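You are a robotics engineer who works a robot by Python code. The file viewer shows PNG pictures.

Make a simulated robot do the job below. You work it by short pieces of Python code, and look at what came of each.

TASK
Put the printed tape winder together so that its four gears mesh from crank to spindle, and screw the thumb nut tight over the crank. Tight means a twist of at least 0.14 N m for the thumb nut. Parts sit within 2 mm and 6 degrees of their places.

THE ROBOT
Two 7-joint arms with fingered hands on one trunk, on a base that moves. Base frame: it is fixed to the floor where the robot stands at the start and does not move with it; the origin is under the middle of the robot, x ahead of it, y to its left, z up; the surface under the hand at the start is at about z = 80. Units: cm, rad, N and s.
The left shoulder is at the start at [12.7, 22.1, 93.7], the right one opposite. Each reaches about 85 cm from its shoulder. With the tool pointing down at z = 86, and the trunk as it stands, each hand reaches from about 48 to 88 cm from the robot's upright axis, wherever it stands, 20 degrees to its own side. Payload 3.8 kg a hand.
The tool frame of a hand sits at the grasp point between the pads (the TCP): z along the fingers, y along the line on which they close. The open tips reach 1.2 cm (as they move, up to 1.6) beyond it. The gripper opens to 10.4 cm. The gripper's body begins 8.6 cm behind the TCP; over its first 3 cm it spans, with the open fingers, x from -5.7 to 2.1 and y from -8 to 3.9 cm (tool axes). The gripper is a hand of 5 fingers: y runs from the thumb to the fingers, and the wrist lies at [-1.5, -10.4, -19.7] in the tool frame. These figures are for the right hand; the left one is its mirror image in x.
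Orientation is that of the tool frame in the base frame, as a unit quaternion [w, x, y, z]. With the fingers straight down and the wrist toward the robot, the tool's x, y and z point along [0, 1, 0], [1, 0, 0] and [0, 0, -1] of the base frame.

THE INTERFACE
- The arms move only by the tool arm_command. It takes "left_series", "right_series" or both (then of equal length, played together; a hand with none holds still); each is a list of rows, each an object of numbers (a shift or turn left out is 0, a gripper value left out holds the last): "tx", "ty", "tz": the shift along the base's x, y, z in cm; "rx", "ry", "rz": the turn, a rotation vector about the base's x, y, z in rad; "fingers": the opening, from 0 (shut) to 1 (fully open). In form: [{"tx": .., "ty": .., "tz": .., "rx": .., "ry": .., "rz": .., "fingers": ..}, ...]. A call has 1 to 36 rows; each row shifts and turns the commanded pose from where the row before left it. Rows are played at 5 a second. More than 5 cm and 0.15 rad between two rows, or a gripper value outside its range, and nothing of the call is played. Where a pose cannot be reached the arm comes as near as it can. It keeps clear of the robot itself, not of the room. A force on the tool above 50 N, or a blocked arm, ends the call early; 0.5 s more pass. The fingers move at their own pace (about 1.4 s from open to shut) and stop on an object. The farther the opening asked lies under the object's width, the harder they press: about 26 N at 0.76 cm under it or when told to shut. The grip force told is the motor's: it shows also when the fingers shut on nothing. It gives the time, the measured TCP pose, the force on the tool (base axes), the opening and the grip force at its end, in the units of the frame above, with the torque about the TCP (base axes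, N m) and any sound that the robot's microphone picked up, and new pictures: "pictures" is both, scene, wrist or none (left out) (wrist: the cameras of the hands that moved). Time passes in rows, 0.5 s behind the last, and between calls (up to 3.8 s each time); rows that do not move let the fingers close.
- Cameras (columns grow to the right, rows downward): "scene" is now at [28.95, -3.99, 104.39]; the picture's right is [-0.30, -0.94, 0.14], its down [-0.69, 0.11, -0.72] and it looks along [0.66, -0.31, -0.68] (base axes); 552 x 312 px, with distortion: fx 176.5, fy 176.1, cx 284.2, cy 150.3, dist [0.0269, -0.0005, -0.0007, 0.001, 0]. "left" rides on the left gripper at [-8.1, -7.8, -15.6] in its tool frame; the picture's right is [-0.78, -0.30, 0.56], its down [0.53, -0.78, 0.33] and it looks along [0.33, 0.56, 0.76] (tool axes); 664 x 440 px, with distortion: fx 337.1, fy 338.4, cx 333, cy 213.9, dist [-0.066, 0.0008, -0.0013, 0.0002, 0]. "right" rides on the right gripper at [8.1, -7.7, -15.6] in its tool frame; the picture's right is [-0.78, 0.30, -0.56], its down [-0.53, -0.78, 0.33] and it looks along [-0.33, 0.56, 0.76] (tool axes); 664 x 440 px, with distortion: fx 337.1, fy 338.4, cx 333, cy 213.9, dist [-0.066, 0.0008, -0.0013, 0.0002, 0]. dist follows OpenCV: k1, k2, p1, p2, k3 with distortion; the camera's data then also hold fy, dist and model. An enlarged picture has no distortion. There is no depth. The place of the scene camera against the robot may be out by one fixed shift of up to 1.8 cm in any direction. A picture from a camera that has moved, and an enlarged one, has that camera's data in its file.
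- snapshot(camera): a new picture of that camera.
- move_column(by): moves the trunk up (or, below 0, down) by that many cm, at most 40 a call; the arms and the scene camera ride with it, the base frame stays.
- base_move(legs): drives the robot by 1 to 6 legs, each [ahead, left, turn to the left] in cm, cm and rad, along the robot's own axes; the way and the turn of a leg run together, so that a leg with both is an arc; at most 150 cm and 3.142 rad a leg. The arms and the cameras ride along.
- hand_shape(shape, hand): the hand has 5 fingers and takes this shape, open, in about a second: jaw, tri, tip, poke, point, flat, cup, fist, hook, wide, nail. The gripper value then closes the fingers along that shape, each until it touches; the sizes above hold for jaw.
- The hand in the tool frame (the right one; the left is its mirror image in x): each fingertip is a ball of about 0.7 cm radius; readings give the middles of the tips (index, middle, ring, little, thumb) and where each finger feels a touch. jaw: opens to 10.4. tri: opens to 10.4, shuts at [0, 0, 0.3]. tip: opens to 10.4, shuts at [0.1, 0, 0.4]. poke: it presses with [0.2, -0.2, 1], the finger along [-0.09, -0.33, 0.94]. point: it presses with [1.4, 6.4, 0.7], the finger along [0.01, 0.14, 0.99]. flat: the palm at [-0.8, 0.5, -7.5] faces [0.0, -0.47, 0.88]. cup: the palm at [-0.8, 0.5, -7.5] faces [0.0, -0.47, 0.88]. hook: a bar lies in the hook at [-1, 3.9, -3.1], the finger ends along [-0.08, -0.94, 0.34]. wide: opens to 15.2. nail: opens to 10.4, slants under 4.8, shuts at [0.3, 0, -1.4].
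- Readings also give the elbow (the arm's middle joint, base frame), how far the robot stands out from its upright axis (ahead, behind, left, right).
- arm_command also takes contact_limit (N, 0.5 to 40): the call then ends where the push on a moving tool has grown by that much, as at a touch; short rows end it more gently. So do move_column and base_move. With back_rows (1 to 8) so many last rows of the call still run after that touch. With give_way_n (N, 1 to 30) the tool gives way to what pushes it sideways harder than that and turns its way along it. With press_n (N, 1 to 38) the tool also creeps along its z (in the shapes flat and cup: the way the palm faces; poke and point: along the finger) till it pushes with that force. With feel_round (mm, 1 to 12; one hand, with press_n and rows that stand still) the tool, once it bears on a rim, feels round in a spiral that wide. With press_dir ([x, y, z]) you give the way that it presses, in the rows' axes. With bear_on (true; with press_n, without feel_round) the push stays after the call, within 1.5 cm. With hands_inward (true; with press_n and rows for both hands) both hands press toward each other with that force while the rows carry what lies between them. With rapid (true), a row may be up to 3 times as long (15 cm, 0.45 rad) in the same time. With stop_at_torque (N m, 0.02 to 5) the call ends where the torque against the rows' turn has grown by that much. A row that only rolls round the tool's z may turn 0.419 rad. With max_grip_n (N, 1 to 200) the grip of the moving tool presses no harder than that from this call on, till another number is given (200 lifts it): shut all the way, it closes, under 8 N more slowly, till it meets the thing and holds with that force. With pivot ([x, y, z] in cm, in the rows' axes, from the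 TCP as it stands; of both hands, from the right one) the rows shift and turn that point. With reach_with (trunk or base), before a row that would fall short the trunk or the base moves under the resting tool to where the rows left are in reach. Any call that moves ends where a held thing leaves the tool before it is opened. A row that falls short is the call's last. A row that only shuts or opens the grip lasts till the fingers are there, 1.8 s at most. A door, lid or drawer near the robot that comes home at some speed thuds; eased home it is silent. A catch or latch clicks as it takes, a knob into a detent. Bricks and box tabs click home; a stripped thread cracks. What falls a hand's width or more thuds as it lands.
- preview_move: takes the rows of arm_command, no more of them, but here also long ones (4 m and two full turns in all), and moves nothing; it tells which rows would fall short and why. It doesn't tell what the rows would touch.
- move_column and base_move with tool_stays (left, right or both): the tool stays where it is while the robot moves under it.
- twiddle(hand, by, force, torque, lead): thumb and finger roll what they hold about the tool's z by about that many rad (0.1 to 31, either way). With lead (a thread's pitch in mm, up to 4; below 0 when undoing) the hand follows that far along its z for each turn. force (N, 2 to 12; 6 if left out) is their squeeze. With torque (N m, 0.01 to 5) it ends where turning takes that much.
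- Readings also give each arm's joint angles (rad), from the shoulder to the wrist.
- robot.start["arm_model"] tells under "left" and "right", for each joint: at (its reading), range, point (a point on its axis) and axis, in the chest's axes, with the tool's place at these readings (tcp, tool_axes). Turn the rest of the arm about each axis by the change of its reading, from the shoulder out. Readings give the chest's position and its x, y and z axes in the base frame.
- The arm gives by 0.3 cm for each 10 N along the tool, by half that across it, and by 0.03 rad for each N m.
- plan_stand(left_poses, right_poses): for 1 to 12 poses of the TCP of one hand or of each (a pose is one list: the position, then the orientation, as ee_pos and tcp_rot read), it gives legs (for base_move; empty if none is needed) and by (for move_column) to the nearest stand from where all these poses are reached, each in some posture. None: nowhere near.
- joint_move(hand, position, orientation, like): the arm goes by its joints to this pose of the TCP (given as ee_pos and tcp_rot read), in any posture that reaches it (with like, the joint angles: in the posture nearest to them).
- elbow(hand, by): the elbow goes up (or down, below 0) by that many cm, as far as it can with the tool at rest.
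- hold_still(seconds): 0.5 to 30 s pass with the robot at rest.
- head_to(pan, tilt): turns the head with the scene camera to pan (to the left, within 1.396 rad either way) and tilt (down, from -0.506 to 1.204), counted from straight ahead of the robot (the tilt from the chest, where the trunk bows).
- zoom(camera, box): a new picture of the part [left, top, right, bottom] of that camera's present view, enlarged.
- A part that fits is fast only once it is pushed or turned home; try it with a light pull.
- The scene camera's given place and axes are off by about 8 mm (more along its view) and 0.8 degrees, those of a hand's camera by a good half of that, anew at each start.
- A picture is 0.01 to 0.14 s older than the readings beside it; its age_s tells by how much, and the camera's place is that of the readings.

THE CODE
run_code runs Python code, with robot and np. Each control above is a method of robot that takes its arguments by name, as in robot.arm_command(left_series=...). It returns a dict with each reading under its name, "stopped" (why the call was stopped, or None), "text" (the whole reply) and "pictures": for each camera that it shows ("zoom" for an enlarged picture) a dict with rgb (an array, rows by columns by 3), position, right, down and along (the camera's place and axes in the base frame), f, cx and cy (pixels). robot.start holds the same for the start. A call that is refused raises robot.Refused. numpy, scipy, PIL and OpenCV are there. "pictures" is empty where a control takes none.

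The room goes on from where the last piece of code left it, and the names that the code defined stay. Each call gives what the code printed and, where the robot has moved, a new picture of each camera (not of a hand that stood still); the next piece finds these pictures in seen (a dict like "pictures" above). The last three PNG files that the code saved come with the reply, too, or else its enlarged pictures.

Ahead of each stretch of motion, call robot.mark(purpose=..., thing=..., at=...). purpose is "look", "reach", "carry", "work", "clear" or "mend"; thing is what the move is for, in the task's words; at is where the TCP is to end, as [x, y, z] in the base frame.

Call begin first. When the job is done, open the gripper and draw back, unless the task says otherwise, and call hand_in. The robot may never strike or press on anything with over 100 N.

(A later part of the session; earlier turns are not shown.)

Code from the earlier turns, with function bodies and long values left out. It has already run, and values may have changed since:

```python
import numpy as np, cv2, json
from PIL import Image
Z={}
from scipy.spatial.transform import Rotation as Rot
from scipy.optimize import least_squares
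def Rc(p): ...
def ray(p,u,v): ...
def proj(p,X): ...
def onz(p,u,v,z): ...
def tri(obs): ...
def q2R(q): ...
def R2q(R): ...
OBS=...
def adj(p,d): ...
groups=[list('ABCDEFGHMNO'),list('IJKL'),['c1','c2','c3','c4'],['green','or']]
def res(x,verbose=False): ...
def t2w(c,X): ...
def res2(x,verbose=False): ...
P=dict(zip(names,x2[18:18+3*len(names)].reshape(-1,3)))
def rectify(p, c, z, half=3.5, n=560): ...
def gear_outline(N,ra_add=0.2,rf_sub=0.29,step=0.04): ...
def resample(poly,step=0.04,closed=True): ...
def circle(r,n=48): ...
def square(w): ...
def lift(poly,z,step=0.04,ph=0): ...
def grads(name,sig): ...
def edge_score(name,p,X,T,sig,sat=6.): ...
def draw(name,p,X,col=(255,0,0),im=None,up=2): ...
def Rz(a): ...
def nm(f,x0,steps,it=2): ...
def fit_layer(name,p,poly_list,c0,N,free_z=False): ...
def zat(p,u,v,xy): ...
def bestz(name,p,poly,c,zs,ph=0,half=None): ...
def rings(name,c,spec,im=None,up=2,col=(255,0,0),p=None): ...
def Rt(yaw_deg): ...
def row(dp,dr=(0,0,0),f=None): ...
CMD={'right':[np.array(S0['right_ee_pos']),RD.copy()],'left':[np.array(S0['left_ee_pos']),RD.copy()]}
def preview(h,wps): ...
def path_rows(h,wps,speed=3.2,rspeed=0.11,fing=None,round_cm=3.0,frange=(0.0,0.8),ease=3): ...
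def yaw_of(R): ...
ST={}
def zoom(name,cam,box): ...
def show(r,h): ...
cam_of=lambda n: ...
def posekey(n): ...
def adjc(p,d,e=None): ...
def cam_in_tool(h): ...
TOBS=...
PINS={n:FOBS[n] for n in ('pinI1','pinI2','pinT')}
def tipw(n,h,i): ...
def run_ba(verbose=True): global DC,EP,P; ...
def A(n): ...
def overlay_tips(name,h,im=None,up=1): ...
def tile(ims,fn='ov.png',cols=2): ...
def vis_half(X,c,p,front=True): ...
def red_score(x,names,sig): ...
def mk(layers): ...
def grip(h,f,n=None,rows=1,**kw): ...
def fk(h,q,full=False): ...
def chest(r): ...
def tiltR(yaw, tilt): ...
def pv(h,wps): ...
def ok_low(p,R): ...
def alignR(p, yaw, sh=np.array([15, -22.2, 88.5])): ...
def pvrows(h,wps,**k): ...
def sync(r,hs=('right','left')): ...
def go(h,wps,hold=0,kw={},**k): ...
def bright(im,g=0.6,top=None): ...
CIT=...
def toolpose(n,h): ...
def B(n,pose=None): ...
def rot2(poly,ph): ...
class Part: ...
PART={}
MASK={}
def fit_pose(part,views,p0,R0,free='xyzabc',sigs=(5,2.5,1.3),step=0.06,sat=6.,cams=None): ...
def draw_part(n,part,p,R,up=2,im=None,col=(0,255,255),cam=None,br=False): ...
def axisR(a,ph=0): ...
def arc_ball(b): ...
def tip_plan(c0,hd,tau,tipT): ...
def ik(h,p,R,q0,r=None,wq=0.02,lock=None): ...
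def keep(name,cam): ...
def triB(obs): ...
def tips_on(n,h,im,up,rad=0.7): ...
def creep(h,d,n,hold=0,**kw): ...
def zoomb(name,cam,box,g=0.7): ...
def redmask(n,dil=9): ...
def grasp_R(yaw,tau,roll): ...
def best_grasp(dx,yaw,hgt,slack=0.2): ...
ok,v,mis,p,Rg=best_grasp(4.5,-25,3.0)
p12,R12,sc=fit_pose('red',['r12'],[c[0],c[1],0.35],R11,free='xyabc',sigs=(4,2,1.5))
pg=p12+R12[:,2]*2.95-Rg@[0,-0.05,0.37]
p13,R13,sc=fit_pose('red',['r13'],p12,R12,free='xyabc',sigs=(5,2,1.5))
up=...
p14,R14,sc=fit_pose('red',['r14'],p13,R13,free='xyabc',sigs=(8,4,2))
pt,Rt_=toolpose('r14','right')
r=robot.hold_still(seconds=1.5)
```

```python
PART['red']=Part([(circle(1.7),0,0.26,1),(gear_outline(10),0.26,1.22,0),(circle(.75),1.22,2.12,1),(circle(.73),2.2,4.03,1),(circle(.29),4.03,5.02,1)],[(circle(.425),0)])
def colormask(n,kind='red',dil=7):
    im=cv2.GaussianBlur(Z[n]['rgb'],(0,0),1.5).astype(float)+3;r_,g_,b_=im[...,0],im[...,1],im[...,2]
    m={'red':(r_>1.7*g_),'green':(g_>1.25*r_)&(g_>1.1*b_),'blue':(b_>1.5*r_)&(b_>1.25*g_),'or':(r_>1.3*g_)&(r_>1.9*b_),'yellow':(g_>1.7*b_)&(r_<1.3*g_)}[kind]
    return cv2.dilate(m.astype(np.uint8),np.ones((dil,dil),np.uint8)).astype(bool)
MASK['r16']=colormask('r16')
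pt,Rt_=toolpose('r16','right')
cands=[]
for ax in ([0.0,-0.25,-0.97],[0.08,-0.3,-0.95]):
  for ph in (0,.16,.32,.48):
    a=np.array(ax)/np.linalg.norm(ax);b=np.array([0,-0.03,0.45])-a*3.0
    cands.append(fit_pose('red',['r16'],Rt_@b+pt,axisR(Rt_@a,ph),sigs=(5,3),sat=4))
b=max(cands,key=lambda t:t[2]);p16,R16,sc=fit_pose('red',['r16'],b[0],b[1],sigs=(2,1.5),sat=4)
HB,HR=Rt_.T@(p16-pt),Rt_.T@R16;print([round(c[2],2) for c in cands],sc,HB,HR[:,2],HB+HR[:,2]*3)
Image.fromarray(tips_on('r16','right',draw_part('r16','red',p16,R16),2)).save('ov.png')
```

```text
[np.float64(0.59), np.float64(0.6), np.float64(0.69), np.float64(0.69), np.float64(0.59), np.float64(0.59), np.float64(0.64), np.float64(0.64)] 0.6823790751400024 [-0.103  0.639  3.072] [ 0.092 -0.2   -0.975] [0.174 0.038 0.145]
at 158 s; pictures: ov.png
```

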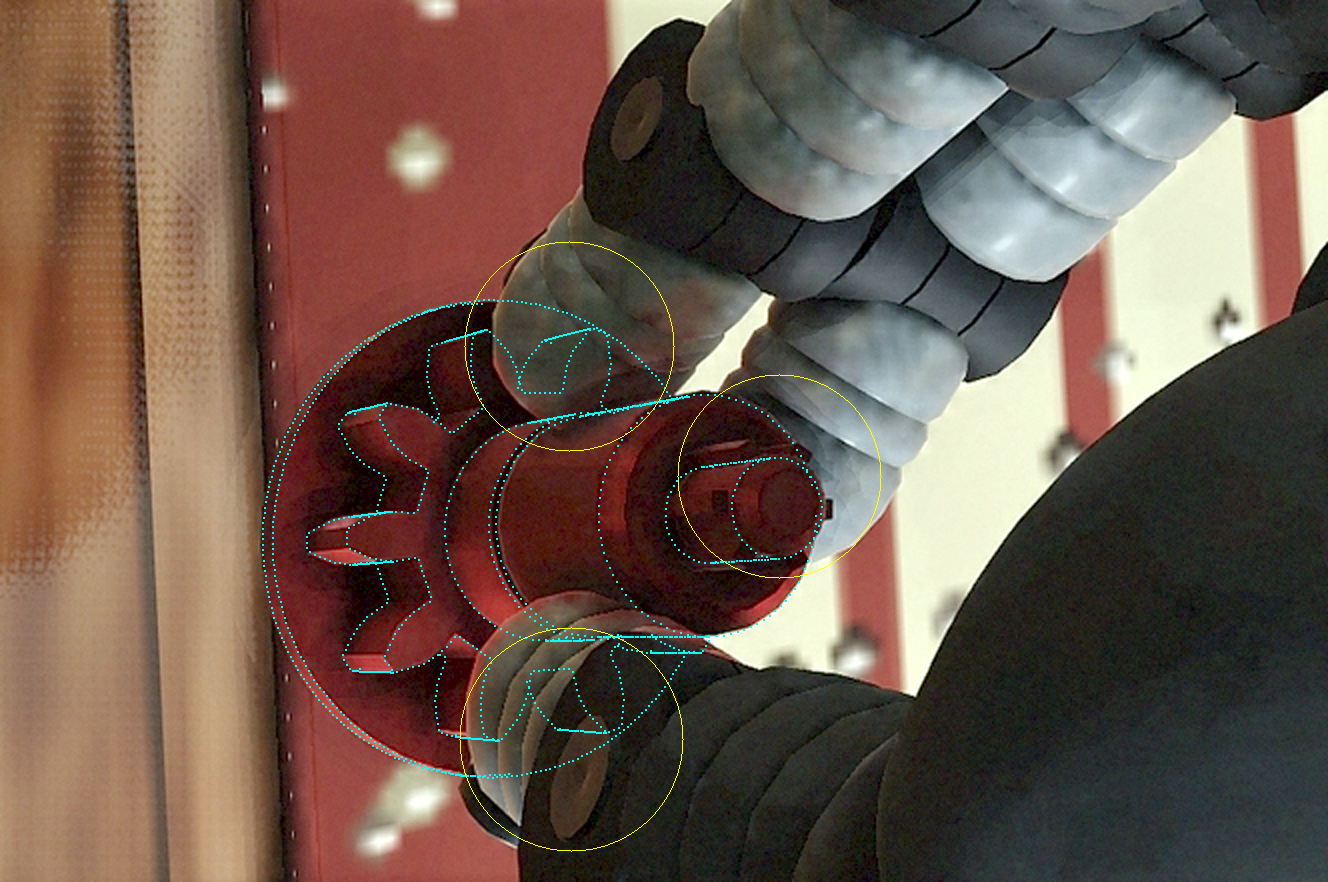

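```python
def uprightR(yaw,ax_tool):
    R=Rt(yaw);a=R@ax_tool;v=np.cross(a,[0,0,1.]);s=np.linalg.norm(v)
    return (Rot.from_rotvec(v/s*np.arctan2(s,a[2])).as_matrix() if s>1e-9 else np.eye(3))@R
Rh=uprightR(15,HR[:,2]);ph_=np.array([54.9,-18.0,86.3])-Rh@HB
robot.mark(purpose='mend',thing='red spindle gear',at=[float(x) for x in ph_])
r=robot.base_move(legs=[[-6.5,0,0]]);sync(r);show(r,'right')
if not r['stopped']:
    r=robot.move_column(by=5);sync(r);show(r,'right')
    r=robot.head_to(pan=-0.339,tilt=0.353);sync(r);show(r,'right');print(r['robot x, y, heading'],r['chest position'],r['trunk travel left (down, up)'])
    R0=CMD['right'][1]
    up=[([28,-41,30],R0),([35,-53,60],R0),([38,-54,97],uprightR(-15,HR[:,2])),([57,-30,96],uprightR(5,HR[:,2])),(ph_+[0,0,4],Rh),(ph_,Rh)]
    print(pvrows('right',up,speed=4.4,rspeed=0.14,round_cm=10))
```

```text
t 160.0 stopped None | pos [22.98, -30.62, 8.57] cmd [ 22.98 -30.62   8.57] yaw -26.0/-26.0 z [-0.282  0.008 -0.959] F [0.8, 0.7, 0.1] T [-0.03, -0.03, 0.01] w 0.74 grip 3.2
   tips [[0.93, 1.02, 0.54], [-0.83, 0.95, 0.43], [-2.53, -0.59, -6.06], [-3.63, -0.73, -6.58], [0.08, -1.42, 0.27]] q [0.101, 0.115, -0.002, 1.009, -0.552, -0.323, 0.97] {'right_touch': [[0.64, 0.65, 0.52], [-0.43, 0.66, 0.74], None, None, [0.13, -0.76, 0.23]]}
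t 161.2 stopped None | pos [22.95, -30.55, 13.53] cmd [ 22.95 -30.55  13.53] yaw -26.0/-26.0 z [-0.287  0.012 -0.958] F [-0.3, -0.5, 0.7] T [0.02, 0.0, 0.0] w 0.74 grip 3.2
   tips [[0.93, 1.02, 0.54], [-0.83, 0.95, 0.43], [-2.53, -0.59, -6.06], [-3.63, -0.73, -6.58], [0.08, -1.42, 0.27]] q [0.133, 0.096, 0.019, 0.826, -0.613, -0.278, 0.995] {'right_touch': [[0.59, 0.58, 0.48], [-0.48, 0.6, 0.68], None, None, [0.1, -0.8, 0.23]]}
t 162.8 stopped None | pos [22.92, -30.7, 13.58] cmd [ 22.92 -30.7   13.58] yaw -26.0/-26.0 z [-0.286  0.011 -0.958] F [-0.2, -1.0, 0.2] T [-0.01, -0.01, -0.02] w 0.74 grip 3.0
   tips [[0.93, 1.02, 0.54], [-0.83, 0.95, 0.43], [-2.53, -0.59, -6.06], [-3.63, -0.73, -6.58], [0.08, -1.42, 0.27]] q [0.131, 0.096, 0.017, 0.829, -0.611, -0.279, 0.995] {'right_touch': [[0.61, 0.57, 0.5], [-0.4, 0.62, 0.73], None, None, [0.08, -0.77, 0.21]]}
[-1.83, -0.29, 0.001] [6.93, 0.07, 95.27] [-5.0, 40.6]
(33, 'every row is in reach')
at 163 s; pictures: scene, right, left
```

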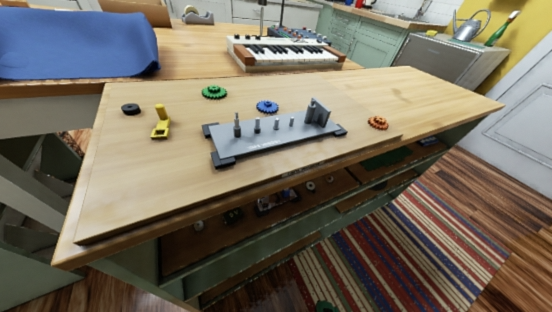

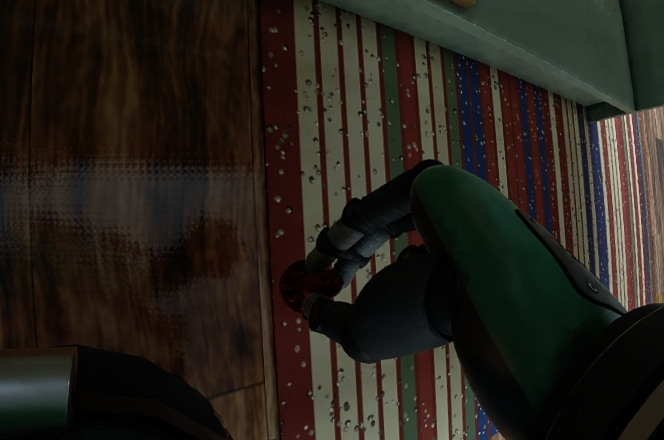

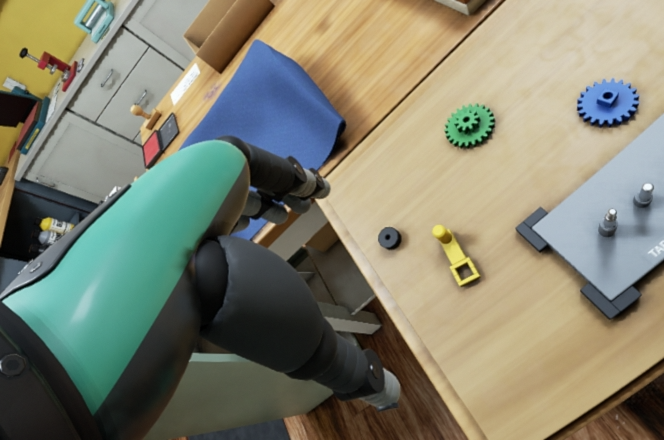

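```python
robot.mark(purpose='carry',thing='red spindle gear',at=[float(x) for x in ph_-[0,0,3.8]])
r=go('right',up,speed=4.2,rspeed=0.14,round_cm=10)
zoom('r17','right',[235,235,375,335]);zoom('s17','scene',[265,85,325,135]);zoom('r17p','right',[120,130,300,300])
```

```text
t 170.0 stopped None | pos [54.93, -17.93, 89.26] cmd [ 54.939 -18.183  89.433] yaw 15.6/15.5 z [-0.212  0.037 -0.977] F [-0.9, 0.3, -0.3] T [0.01, -0.01, -0.01] w 0.73 grip 2.9
   tips [[0.88, 0.95, 0.47], [-0.81, 0.98, 0.32], [-2.53, -0.59, -6.06], [-3.63, -0.73, -6.58], [0.08, -1.42, 0.27]] q [-0.576, 2.154, 1.389, 1.824, 1.765, -1.353, 0.614] {'right_touch': [[0.51, 0.58, 0.39], [-0.49, 0.6, 0.42], None, None, [0.08, -0.75, 0.19]]}
at 170 s; pictures: scene, right, r17.png, s17.png, r17p.png
```

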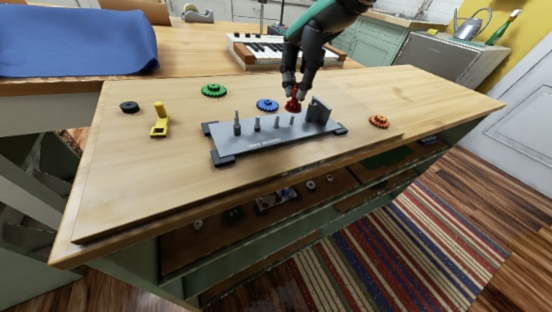

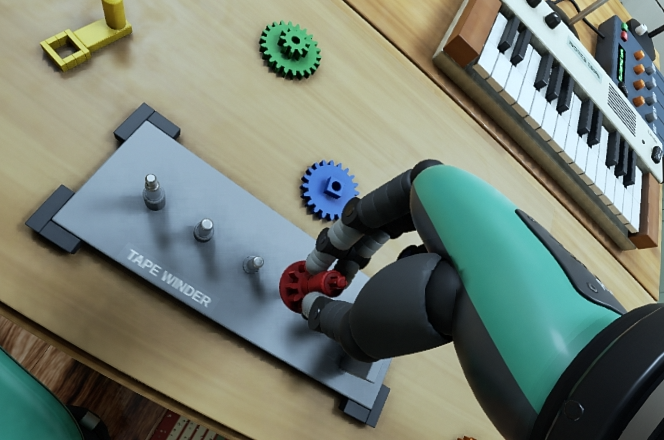

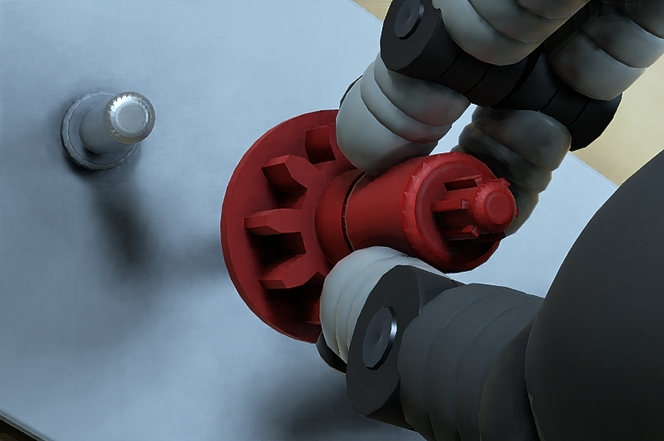

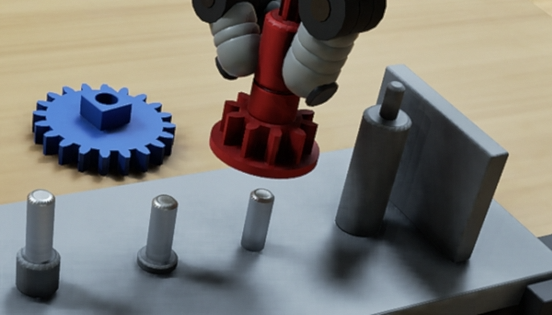

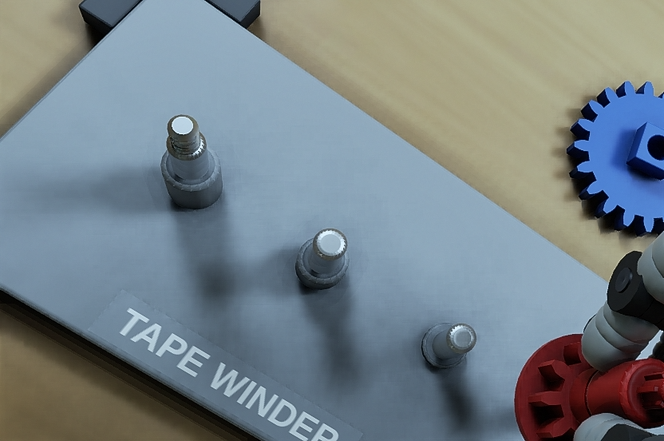

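```python
def top_center(n,u,v,zguess,r0=0.26):
    """sub-pixel centre of a post's flat top, from its rim and the outer round"""
    cam=B(n);c=onz(cam,u,v,zguess)
    Xa,Ta=lift(circle(1),0,0.1)
    def f(x): return -edge_score(n,cam,Xa*x[2]+[c[0]+x[0],c[1]+x[1],zguess],Ta,1.0,15)
    x,fv=nm(f,[0,0,r0],[.015,.015,.02]);uv=proj(cam,[c[0]+x[0],c[1]+x[1],zguess])[0]
    return uv,x[2]
new={'P1':[('r17p',182,125)],'P2':[('r17p',330,243),('s17',40.5,195.5)],'P3':[('r17p',462,336),('r17',130.5,115.5),('s17',164,200),('r4_red',140,125),('s4_red',144,199)],
     'P4':[('s17',262,194.5),('r4_red',284.5,252),('s4_red',250,190)]}
for k in new: OBS[k]=OBS[k]+new[k]
for k in ('P1','P2','P3','P4'):
    o=[]
    for n,u,v in OBS[k]:
        uv,rr=top_center(n,u,v,P[k][2],0.19 if k=='P1' else 0.24);print(k,n,np.round(uv-[u,v],1),round(rr,3),end=' | ')
        o.append((n,)+(tuple(uv) if np.abs(uv-[u,v]).max()<2 and n[0]!='s' else (u,v)))
    OBS[k]=o;print()
OBS['pin']+=[('s17',396,86),('s4_red',397,71)]
OBS['blue']+=[('s17',106.5,99),('s4_red',76,78)]
OBS['K']+=[('s17',490,155)];OBS['L']+=[('s17',507,153)]
zoom('r17g','right',[245,15,355,90]);zoom('r17b','right',[280,150,390,225]);zoom('r17c','right',[10,90,200,260])
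```

```text
P1 s_posts [-0.1  0.1] 0.189 | P1 l_post [-0.4  0.2] 0.201 | P1 r17p [-0.1  0.1] 0.196 | 
P2 s_posts [1.  0.2] 0.28 | P2 r_p12 [-2.5 -0.2] 0.267 | P2 l_post [-3.4 -0.8] 0.249 | P2 r17p [-1.3  1.4] 0.258 | P2 s17 [1.5 0.5] 0.274 | 
P3 s_posts [1.5 0.3] 0.277 | P3 r_p12 [-3.5 -0.3] 0.277 | P3 r17p [-0.6  0.5] 0.297 | P3 r17 [0.9 0.7] 0.246 | P3 s17 [ 1.2 -0.3] 0.314 | P3 r4_red [-0.1  1.2] 0.271 | P3 s4_red [0.8 0.6] 0.258 | 
P4 s_posts [ 1.9 -0.2] 0.262 | P4 r_p34 [-2.6 -0.4] 0.278 | P4 s17 [ 0.8 -0.2] 0.256 | P4 r4_red [1.3 2.2] 0.264 | P4 s4_red [ 1.9 -0.5] 0.263 |
at 170 s; pictures: r17g.png, r17b.png, r17c.png
```

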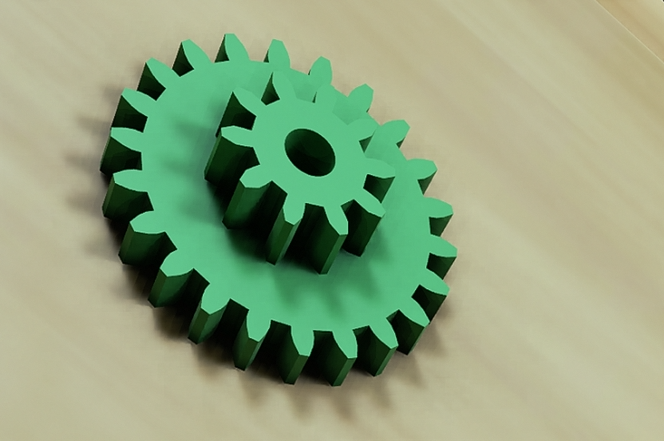

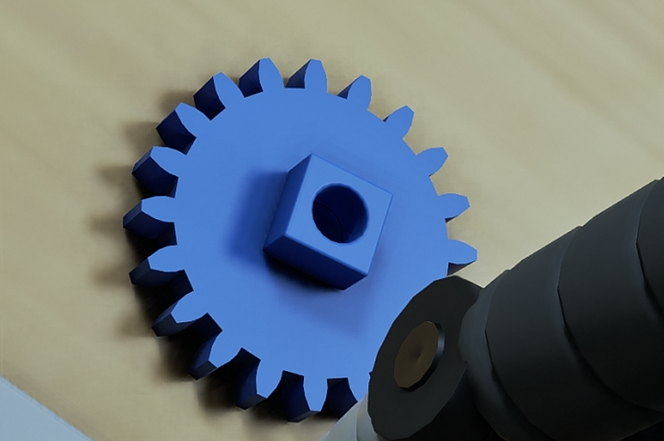

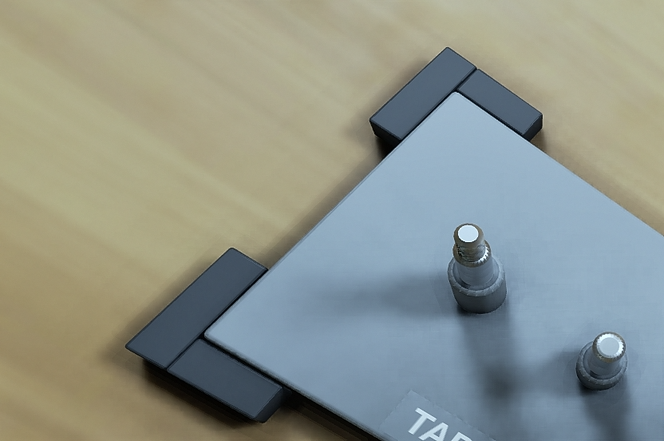

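```python
OBS['P1']=[('s_posts',96.5,90),('l_post',439.5,217.5),('r17p',182,125),('r17c',467.5,232.5)]
OBS['P2']=[('s_posts',233.5,123),('r_p12',159.5,162),('r17p',330,243),('s17',41,195.5),('r17c',609.5,345)]
OBS['P3']=[('s_posts',356.5,124),('r_p12',487.5,286.5),('r17p',462,336),('r17',130.5,115.5),('s17',164.5,200),('r4_red',140,125),('s4_red',144.5,199)]
OBS['P4']=[('s_posts',453.5,115),('r_p34',215,198.5),('s17',262.5,194.5),('r4_red',284.5,252),('s4_red',250.5,190)]
OBS['green']+=[('r17g',310.5,152)];OBS['blue']+=[('r17b',340.5,213)]
for k,uv in dict(A=(447,46),B=(542,115),C=(369,120),D=(231,247),E=(125,346),G=(283,387),H=(268,268)).items(): OBS[k]+=[('r17c',)+uv]
OBS['led']=OBS['led'][1:]
def B0(n):
    c=cam_of(n)
    if c=='s': return Z[n]
    h={'r':'right','l':'left'}[c];p,R=toolpose(n,h);q=dict(Z[n]);q['position']=p+R@CIT[h][0];q['right'],q['down'],q['along']=(R@CIT[h][1]).T;return q
def tipw(n,h,i):
    p,R=toolpose(n,h);return R@np.array(ST[n][h+'_fingertips'][i])+p
TOBS+=[('r12','right',0,352,119,5),('r12','right',1,443,182,5),('r13','right',0,327,143,5),('r13','right',1,426,194,5),('r8_red','right',0,465,165,5),('r8_red','right',1,550,222,5),
       ('r2_red','right',0,367,170,5),('r10_red','right',0,327,149,5),('r10_red','right',1,405,204,5)]
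def run_ba(verbose=True):
    global P,DC,EP
    names=list(OBS);keys=sorted({posekey(im) for n in names for im,_,_ in OBS[n]});pn=list(PINS)
    ims={im for n in names for im,_,_ in OBS[n]}|{t[0] for t in TOBS}|{o[0] for n in pn for o in PINS[n][2]};Z0={n:B0(n) for n in ims}
    TW=[tipw(im,h,i) for im,h,i,*_ in TOBS];TP={n:toolpose(n,{'r':'right','l':'left'}[n[0]]) for p_ in pn for n,_,_ in PINS[p_][2]}
    n1=18+6*len(keys);n2=n1+3*len(names)
    def unpack(x):
        return {'s':x[0:6],'r':x[6:12],'l':x[12:18]},dict(zip(keys,x[18:n1].reshape(-1,6))),dict(zip(names,x[n1:n2].reshape(-1,3))),dict(zip(pn,x[n2:].reshape(-1,3)))
    PK={n:posekey(n) for n in ims}
    def res(x,vb=False):
        d,e,P,F=unpack(x);r=[];C={}
        def cam(im,noise=True):
            if (im,noise) not in C: C[im,noise]=adjc(Z0[im],d[cam_of(im)],e.get(PK[im]) if noise else None)
            return C[im,noise]
        for n in names:
            for im,u,v in OBS[n]:
                q=proj(cam(im),P[n])[0]-[u,v];r+=list(q/1.0)
                if vb and np.abs(q).max()>1.8: print(n,im,q)
        for (im,h,i,u,v,sg),tw in zip(TOBS,TW):
            q=proj(cam(im,im[0]=='s'),tw)[0]-[u,v];r+=list(q/sg)
        for n in pn:
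            for im,u,v in PINS[n][2]: r+=list((proj(cam(im,False),TP[im][0]+TP[im][1]@(F[n]*([1,1,1] if im[0]=='r' else [-1,1,1])))[0]-[u,v])/6)
        for g in groups:
            zz=np.array([P[n][2] for n in g]);r+=list((zz-zz.mean())/0.02)
        r+=list(d['s'][:3]/1.2)+list(d['s'][3:]/0.012)
        for c in 'rl': r+=list(d[c][:3]/0.5)+list(d[c][3:]/0.007)
        for k in keys: r+=list(e[k][:3]/0.06)+list(e[k][3:]/0.0015)
        return np.array(r)
    x0=np.r_[np.zeros(n1),np.concatenate([P[n] if n in P else tri(OBS[n])[0] for n in names]),np.concatenate([PINS[n][0] for n in pn])];x0[:18]=np.r_[DC['s'],DC['r'],DC['l']]
    sol=least_squares(res,x0,loss='soft_l1',max_nfev=25);DC,EP,P,_=unpack(sol.x)
    if verbose:
        res(sol.x,True);print('cost',sol.cost)
        sd=np.sqrt(np.diag(np.linalg.inv(sol.jac.T@sol.jac)))
        for i,c in enumerate('srl'): print(c,DC[c][:3],np.degrees(DC[c][3:]),'sd',sd[6*i:6*i+3],np.degrees(sd[6*i+3:6*i+6]))
        for k in keys: print(k[0],np.array(k[1:]),EP[k][:3],np.degrees(EP[k][3:]))
def A(n): return adjc(B0(n),DC[cam_of(n)],EP.get(posekey(n)))
run_ba()
for n in ('or','green','blue','P1','P2','P3','P4','nut','hand','pin','A','E','M','c1'): print(n,P[n])
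print([np.linalg.norm((P[a]-P[b])[:2]) for a,b in (('P1','P2'),('P2','P3'),('P3','P4'))],[np.degrees(np.arctan2(*(P[b]-P[a])[:2]*[1,-1])) for a,b in (('P1','P2'),('P2','P3'),('P3','P4'),('E','M'))])
```

```text
led s_key [-0.874 -2.445]
cost 50.20219201777061
s [ 0.491 -0.148  0.668] [-0.348 -0.149 -0.378] sd [0.116 0.152 0.124] [0.163 0.133 0.119]
r [ 0.285 -0.477 -0.253] [0.089 0.085 0.019] sd [0.057 0.064 0.112] [0.153 0.144 0.128]
l [-0.353  0.155  0.98 ] [-0.35   0.163  0.498] sd [0.086 0.082 0.135] [0.191 0.199 0.148]
l [ 47.46   0.81 118.84] [-0.02   0.024  0.021] [0.013 0.017 0.007]
r [ 44.79 -23.04 120.88] [ 0.033  0.003 -0.039] [-0.045 -0.012 -0.029]
r [ 44.94 -12.88 103.67] [ 0.014 -0.014  0.007] [-0.002 -0.008 -0.023]
r [ 48.89 -12.65 106.63] [0.019 0.008 0.174] [ 0.041 -0.056  0.062]
r [ 75.92 -24.63 106.6 ] [-0.014 -0.004 -0.014] [ 0.023  0.028 -0.013]
s [ 26.85  -3.97 104.09] [-0.023  0.003  0.013] [ 0.007 -0.006 -0.021]
s [ 28.95  -3.99 104.39] [ 0.017 -0.013 -0.013] [-0.005  0.     0.024]
s [ 28.97  -3.99 104.34] [ 0.001  0.004 -0.003] [0.003 0.008 0.01 ]
s [ 28.97  -3.98 104.34] [ 0.004  0.004 -0.   ] [-0.006  0.004 -0.009]
or [ 54.131 -41.129  83.147]
green [71.109 -3.489 83.14 ]
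blue [ 63.717 -15.166  82.982]
P1 [52.792 -6.858 87.705]
P2 [ 53.491 -10.561  85.858]
P3 [ 54.241 -14.535  84.931]
P4 [ 54.877 -18.009  84.527]
nut [63.894 11.561 82.616]
hand [60.196  5.687 84.925]
pin [ 55.64  -22.186  87.808]
A [57.246 -0.729 82.329]
E [46.425 -2.707 82.316]
M [ 51.516 -30.302  82.319]
c1 [54.881  6.965 82.172]
[np.float64(3.7679192445848706), np.float64(4.0442461063325), np.float64(3.5315354746312684)] [np.float64(10.683022976580403), np.float64(10.694766579354349), np.float64(10.368708733384874), np.float64(10.452850010493666)]
at 170 s; pictures: none, as the robot has not moved
```

```python
MASK['r17']=colormask('r17');MASK['s17']=colormask('s17',dil=5)
pt,Rt_=toolpose('r17','right');cams={n:A(n) for n in ('r17','s17')}
for vs in (['r17'],['r17','s17']):
    p17,R17,sc=fit_pose('red',vs,Rt_@HB+pt,Rt_@HR,sigs=(6,3,1.5,1.1),cams=cams)
    print(vs,p17,R17[:,2],sc,'off',p17-P['P4'],'tool',Rt_.T@(p17-pt),Rt_.T@R17[:,2])
tile([draw_part('r17','red',p17,R17,cam=cams['r17'])[150:750,350:1150],draw_part('s17','red',p17,R17,cam=cams['s17'],up=3)[0:800,500:1150]])
```

```text
['r17'] [ 54.783 -17.681  86.315] [ 0.04  -0.036  0.999] 0.5905997499382059 off [-0.094  0.327  1.788] tool [-0.032  0.494  2.89 ] [ 0.046 -0.167 -0.985]
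['r17', 's17'] [ 54.798 -17.693  86.239] [ 0.043 -0.038  0.998] 0.5935000283889994 off [-0.079  0.316  1.712] tool [-0.054  0.52   2.96 ] [ 0.044 -0.165 -0.985]
at 170 s; pictures: ov.png
```

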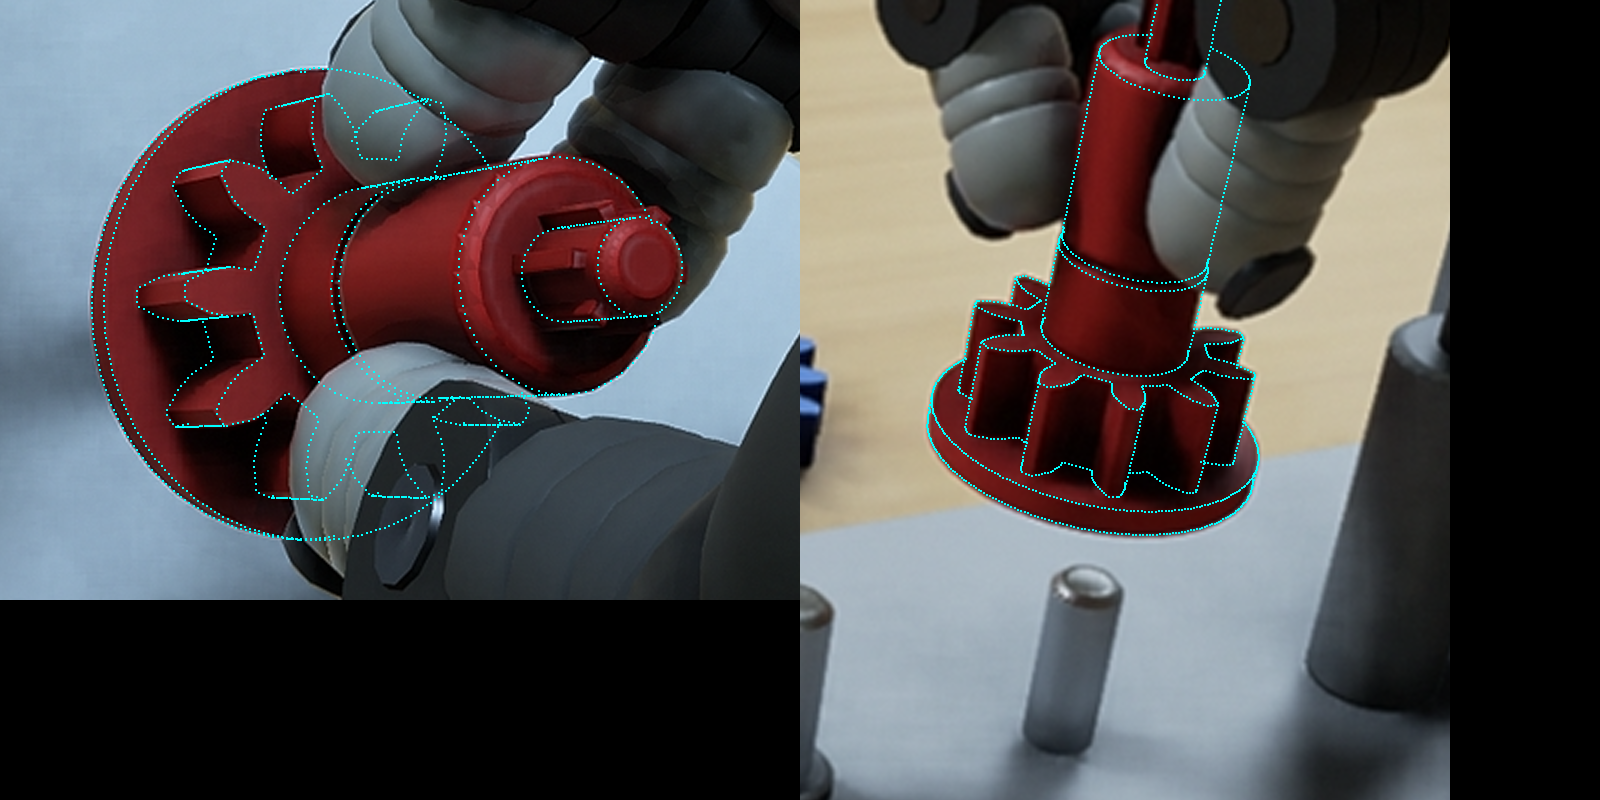

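```python
def align_rot(a):
    v=np.cross(a,[0,0,1.]);s=np.linalg.norm(v);return Rot.from_rotvec(v/s*np.arctan2(s,a[2])).as_matrix() if s>1e-9 else np.eye(3)
def moved(h,n,pobj,target,dR):
    pt,_=toolpose(n,h);return CMD[h][0]+(np.array(target)+dR@(pt-pobj)-pt),dR@CMD[h][1]
REF={('r','P1'):'r17p',('r','P2'):'r17p',('r','P3'):'r17',('s','P2'):'s17',('s','P3'):'s17',('s','P4'):'s17',('s','P1'):'s_posts',('s','pin'):'s17',('l','P1'):'l_post'}
def locate(n,key,cam=None,half=0.42,search=0.45):
    cam=cam or A(n);ref=REF[(cam_of(n),key)];c=P[key];s=100
    t=rectify(A(ref),c,c[2],half,int(round(2*half*s)));im=rectify(cam,c,c[2],half+search,int(round(2*(half+search)*s)))
    g=lambda a:cv2.GaussianBlur(cv2.cvtColor(a,cv2.COLOR_RGB2GRAY).astype(np.float32),(0,0),1.2)
    m=cv2.matchTemplate(g(im),g(t),cv2.TM_CCOEFF_NORMED);_,mx,_,(j,i)=cv2.minMaxLoc(m);k=(m.shape[0]-1)/2
    return proj(cam,c+[-(i-k)/s,-(j-k)/s,0])[0],mx
def refine_cam(obs,sp=0.08,sr=0.0015,vb=True):
    """obs: (picture, point, u, v) from one camera pose; stores the pose's correction in EP"""
    n0=obs[0][0];C={n:B(n) for n,*_ in obs}
    def f(e):
        r=[]
        for n,k,u,v in obs:
            q=dict(C[n]);q['position']=C[n]['position']+e[:3];q['right'],q['down'],q['along']=(Rot.from_rotvec(e[3:]).as_matrix()@Rc(C[n])).T;r+=list(proj(q,P[k] if isinstance(k,str) else k)[0]-[u,v])
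        return np.r_[r,e[:3]/sp,e[3:]/sr]
    s=least_squares(f,np.zeros(6),loss='soft_l1');EP[posekey(n0)]=s.x
    if vb: print('  cam',n0,s.x[:3],np.degrees(s.x[3:]),'res',np.round(s.fun[:-6],1))
def auto_cam(pairs,**k):
    obs=[]
    for n,key in pairs:
        uv,mx=locate(n,key,B(n))
        if mx>0.7: obs.append((n,key,*uv))
        else: print('  no match',n,key,round(mx,2))
    if obs: refine_cam(obs,**k)
p_,R_=moved('right','r17',p17,P['P4']+[0,0,0.3],align_rot(R17[:,2]))
r=go('right',[(p_,R_)],speed=0.6,rspeed=0.03)
zoom('r18','right',[235,235,375,335]);zoom('s18','scene',[265,90,325,140]);zoom('r18p','right',[110,130,290,300])
auto_cam([('r18p','P1'),('r18p','P2'),('r18','P3')]);auto_cam([('s18','P2'),('s18','P3'),('s18','pin')])
def measure(part,views,p0,R0,kind,sigs=(5,2.5,1.2),free='xyzabc'):
    for n in views: MASK[n]=colormask(n,kind,dil=5 if n[0]=='s' else 7)
    return fit_pose(part,views,p0,R0,sigs=sigs,cams={n:A(n) for n in views},free=free)
p18,R18,sc=measure('red',['r18','s18'],P['P4']+[0,0,.3],align_rot(R17[:,2])@R17,'red');print(p18-P['P4'],R18[:,2],sc)
tile([draw_part('r18','red',p18,R18,cam=A('r18'))[150:750,350:1150],draw_part('s18','red',p18,R18,cam=A('s18'),up=3)[0:800,500:1150]])
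```

```text
t 172.2 stopped None | pos [54.97, -18.22, 88.1] cmd [ 54.888 -18.383  88.029] yaw 15.1/15.0 z [-0.169 -0.004 -0.986] F [0.0, 0.8, 0.4] T [0.0, 0.02, -0.03] w 0.63 grip 2.9
   tips [[0.88, 0.95, 0.47], [-0.81, 0.98, 0.32], [-2.53, -0.59, -6.06], [-3.63, -0.73, -6.58], [0.14, -1.3, 0.27]] q [-0.569, 2.133, 1.363, 1.888, 1.693, -1.326, 0.642] {'right_touch': [[0.46, 0.6, 0.52], [-0.51, 0.53, 0.47], None, None, [0.04, -0.74, 0.2]]}
  cam r18p [0.008 0.059 0.035] [ 0.018 -0.006  0.002] res [-0.1 -0.2 -0.  -0.1  0.1  0.1]
  cam s18 [-0.001  0.009  0.005] [ 0.003 -0.003  0.002] res [-0.1 -0.  -0.1 -0.   0.1  0. ]
[-0.005 -0.133  0.349] [-0.     0.013  1.   ] 0.5774352403695612
at 172 s; pictures: scene, right, s18.png, r18p.png, ov.png
```

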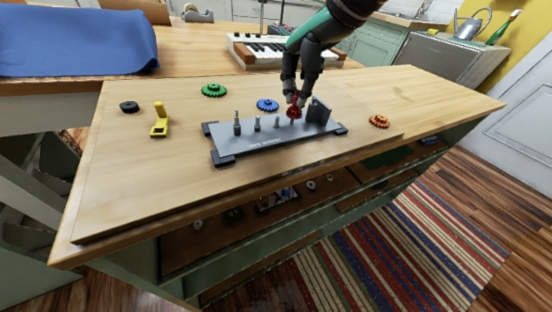

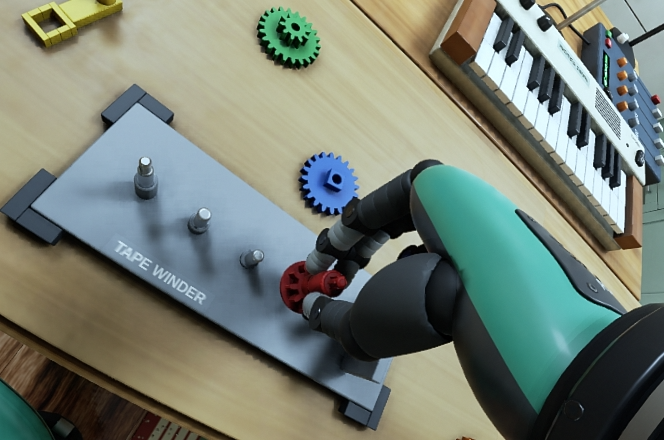

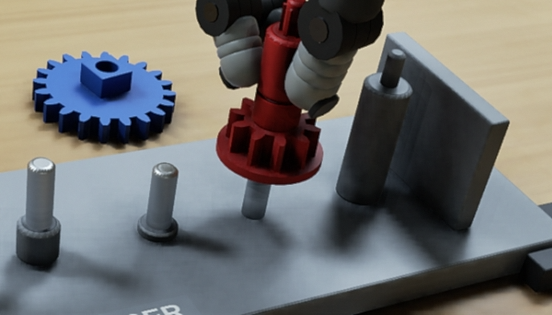

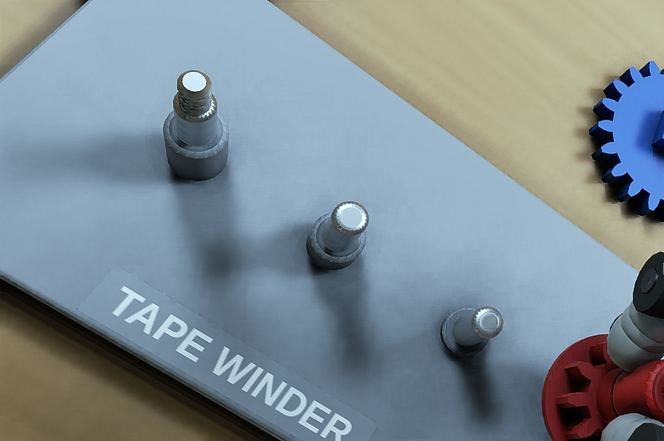

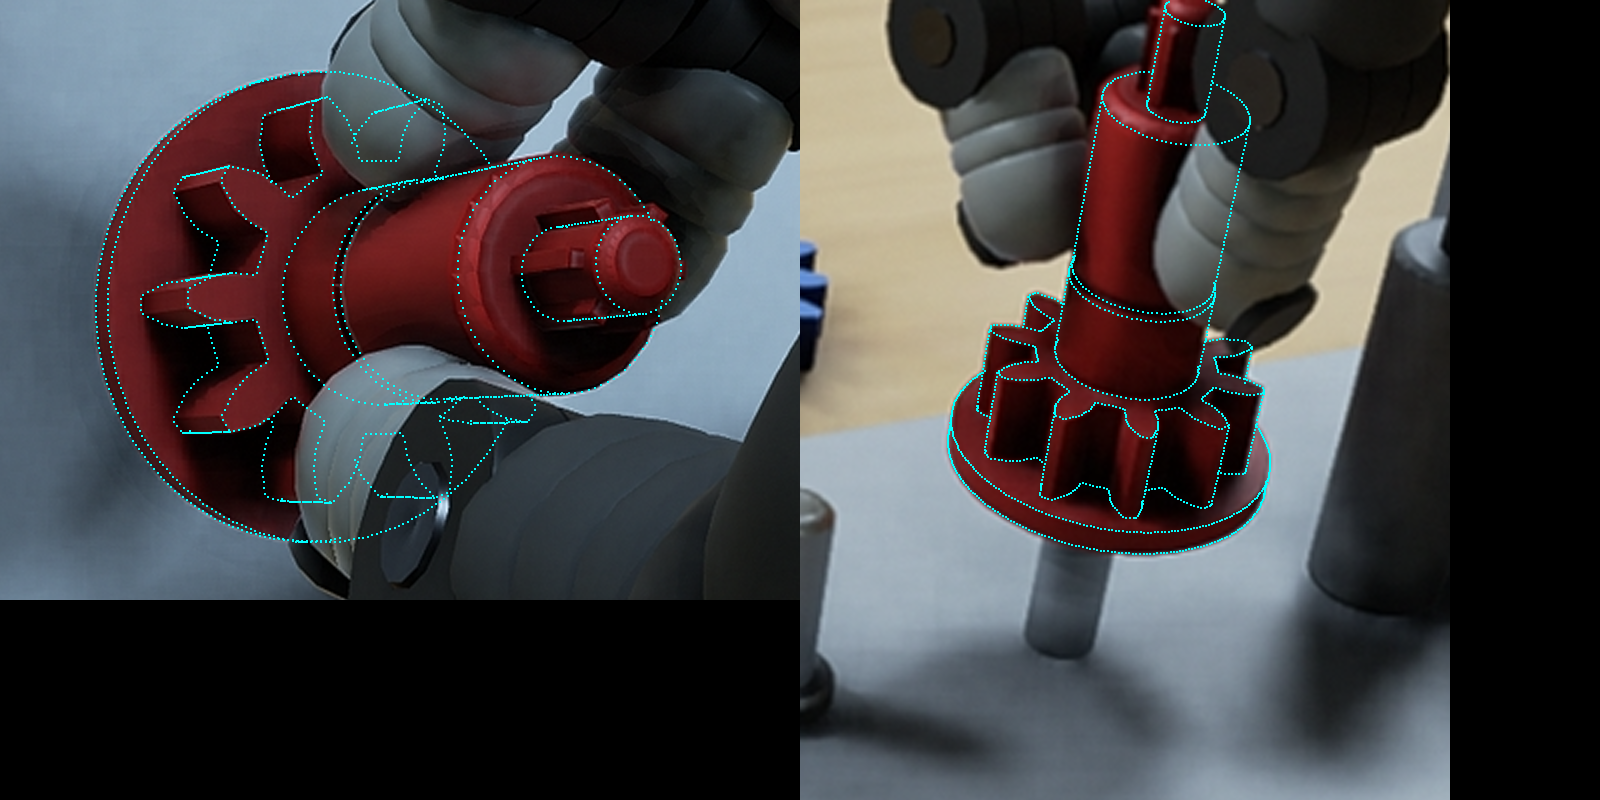

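```python
rows=[row([0,0.11,-0.08]),row([0,0,-0.1])]+[row([0,0,-0.2])]*11
r=robot.arm_command(right_series=rows,contact_limit=2.5)
if r['stopped']: sync(r,('right',))
else: CMD['right'][0]=CMD['right'][0]+[0,0.11,-2.38]
show(r,'right')
zoom('r19','right',[235,235,375,335]);zoom('s19','scene',[265,90,325,140]);zoom('r19p','right',[100,110,290,290])
auto_cam([('r19p','P1'),('r19p','P2'),('r19p','P3')]);auto_cam([('s19','P2'),('s19','P3'),('s19','pin')])
dz=toolpose('r19','right')[0][2]-toolpose('r18','right')[0][2]
p19,R19,sc=measure('red',['r19','s19'],p18+[0,0.11,dz],R18,'red');print(p19,p19-P['P4'],R19[:,2],sc)
tile([draw_part('r19','red',p19,R19,cam=A('r19'))[150:750,350:1150],draw_part('s19','red',p19,R19,cam=A('s19'),up=3)[100:900,500:1150]])
```

```text
t 175.1 stopped None | pos [54.83, -18.0, 85.78] cmd [ 54.888 -18.273  85.649] yaw 15.1/15.0 z [-0.167 -0.002 -0.986] F [0.8, -0.4, 2.4] T [-0.02, -0.02, 0.0] w 0.62 grip 2.7
   tips [[0.88, 0.95, 0.47], [-0.81, 0.98, 0.32], [-2.53, -0.59, -6.06], [-3.63, -0.73, -6.58], [0.03, -1.27, 0.27]] q [-0.59, 2.115, 1.328, 1.929, 1.656, -1.279, 0.665] {'right_touch': [[0.51, 0.59, 0.58], [-0.46, 0.54, 0.75], None, None, [0.04, -0.65, 0.25]]}
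  cam r19p [ 0.054 -0.028  0.029] [-0.01  -0.018 -0.007] res [ 0.  -0.1  0.1 -0.   0.1  0.1]
  cam s19 [0.02  0.014 0.007] [ 0.006 -0.01   0.013] res [-0.   0.   0.1 -0.2 -0.2  0.1]
[ 54.837 -18.017  82.617] [-0.04  -0.008 -1.91 ] [ 0.001 -0.004  1.   ] 0.5745268337439327
at 175 s; pictures: scene, right, s19.png, r19p.png, ov.png
```

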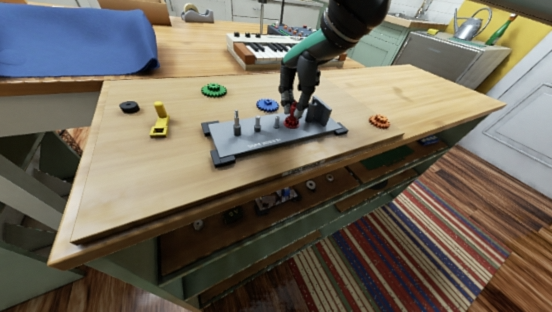

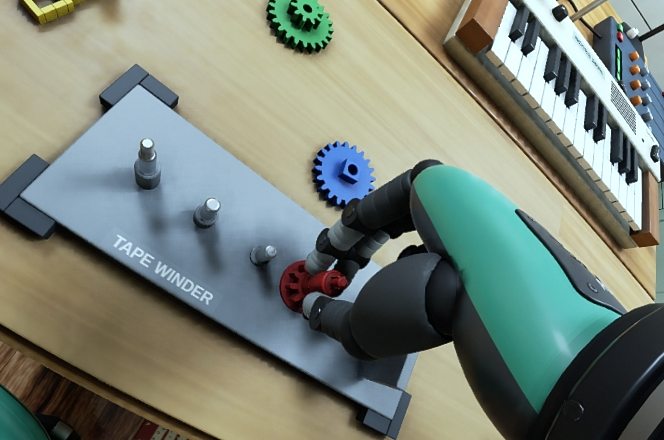

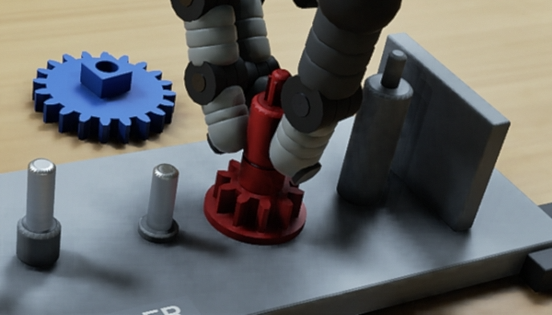

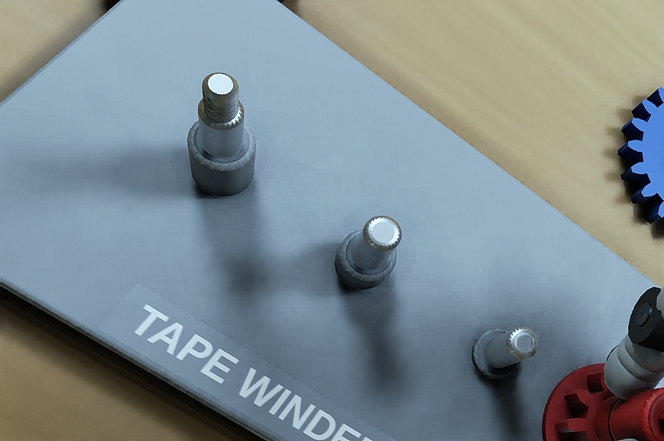

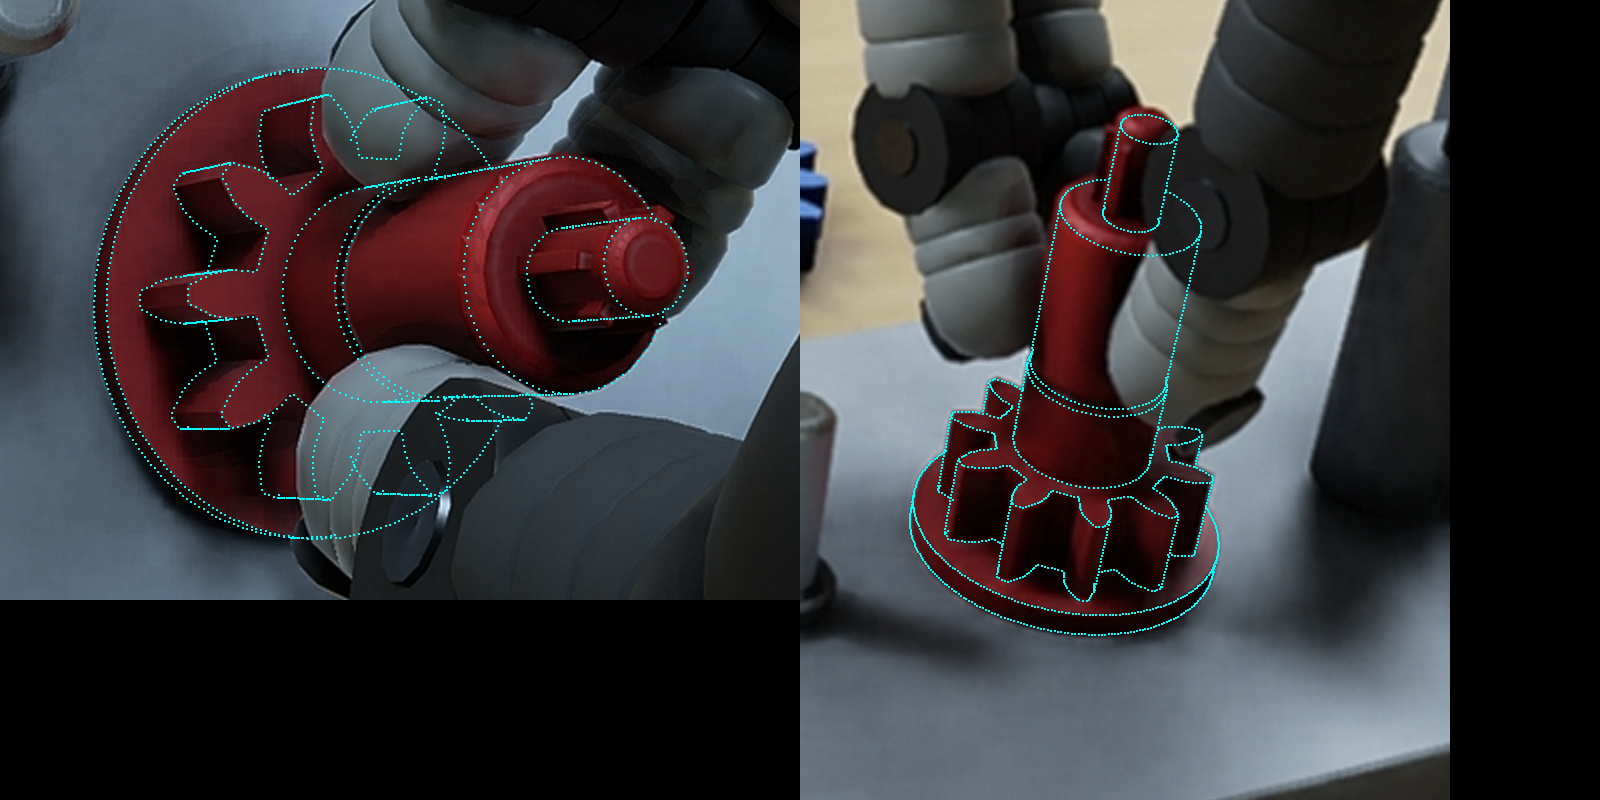

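```python
robot.mark(purpose='clear',thing='red spindle gear',at=[54.9,-18.3,91])
r=grip('right',0.33)
p0=CMD['right'][0].copy()
robot.mark(purpose='reach',thing='orange gear',at=[54.13,-41.13,83.25])
wps=[(p0+[0,0,7.0],Rt(12)),([54.2,-38,92.5],Rt(5)),([54.13,-41.13,88.5],Rt(3.7))]
print(pvrows('right',wps,round_cm=2.5))
r=go('right',wps,round_cm=2.5)
r=robot.hand_shape(shape='tip',hand='right');show(r,'right')
zoom('r20','right',[215,235,365,345]);zoom('s20','scene',[265,90,325,140]);zoom('s20o','scene',[350,85,410,140])
```

```text
t 177.3 stopped None | pos [54.74, -18.13, 85.68] cmd [ 54.888 -18.273  85.649] yaw 15.1/15.0 z [-0.169 -0.004 -0.986] F [-0.5, -0.1, 0.8] T [-0.01, -0.01, 0.0] w 3.43 grip 0.1
   tips [[0.91, 2.38, 0.43], [-0.82, 2.45, 0.34], [-2.42, -0.66, -5.58], [-3.63, -0.89, -6.22], [-0.03, -2.56, 0.19]] q [-0.592, 2.117, 1.328, 1.927, 1.656, -1.278, 0.663] {'left_mean force': [-0.15, -0.06, -0.21], 'right_mean force': [0.24, -0.22, 0.49]}
(12, 'every row is in reach')
t 180.1 stopped None | pos [53.92, -40.95, 88.43] cmd [ 54.13 -41.13  88.5 ] yaw 4.0/3.7 z [ 0.004  0.002 -1.   ] F [-0.3, -0.9, -0.6] T [-0.02, -0.02, 0.02] w 3.43 grip 0.1
   tips [[0.91, 2.38, 0.43], [-0.77, 2.47, 0.39], [-2.42, -0.66, -5.58], [-3.63, -0.89, -6.22], [-0.03, -2.56, 0.19]] q [-0.435, 1.614, 1.271, 1.861, 1.546, -1.325, 0.278] {}
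t 181.0 stopped None | pos [53.93, -40.9, 88.46] cmd [ 54.13 -41.13  88.5 ] yaw 4.0/3.7 z [ 0.004  0.002 -1.   ] F [0.4, 1.1, 0.5] T [0.02, -0.02, 0.01] w 9.29 grip 0.0
   tips [[-0.05, 5.74, 0.3], [-0.96, -0.45, -4.27], [-2.42, -0.66, -5.58], [-3.63, -0.89, -6.22], [0.03, -5.87, 0.23]] q [-0.435, 1.614, 1.272, 1.861, 1.546, -1.326, 0.279] {}
at 183 s; pictures: scene, right, r20.png, s20.png, s20o.png
```

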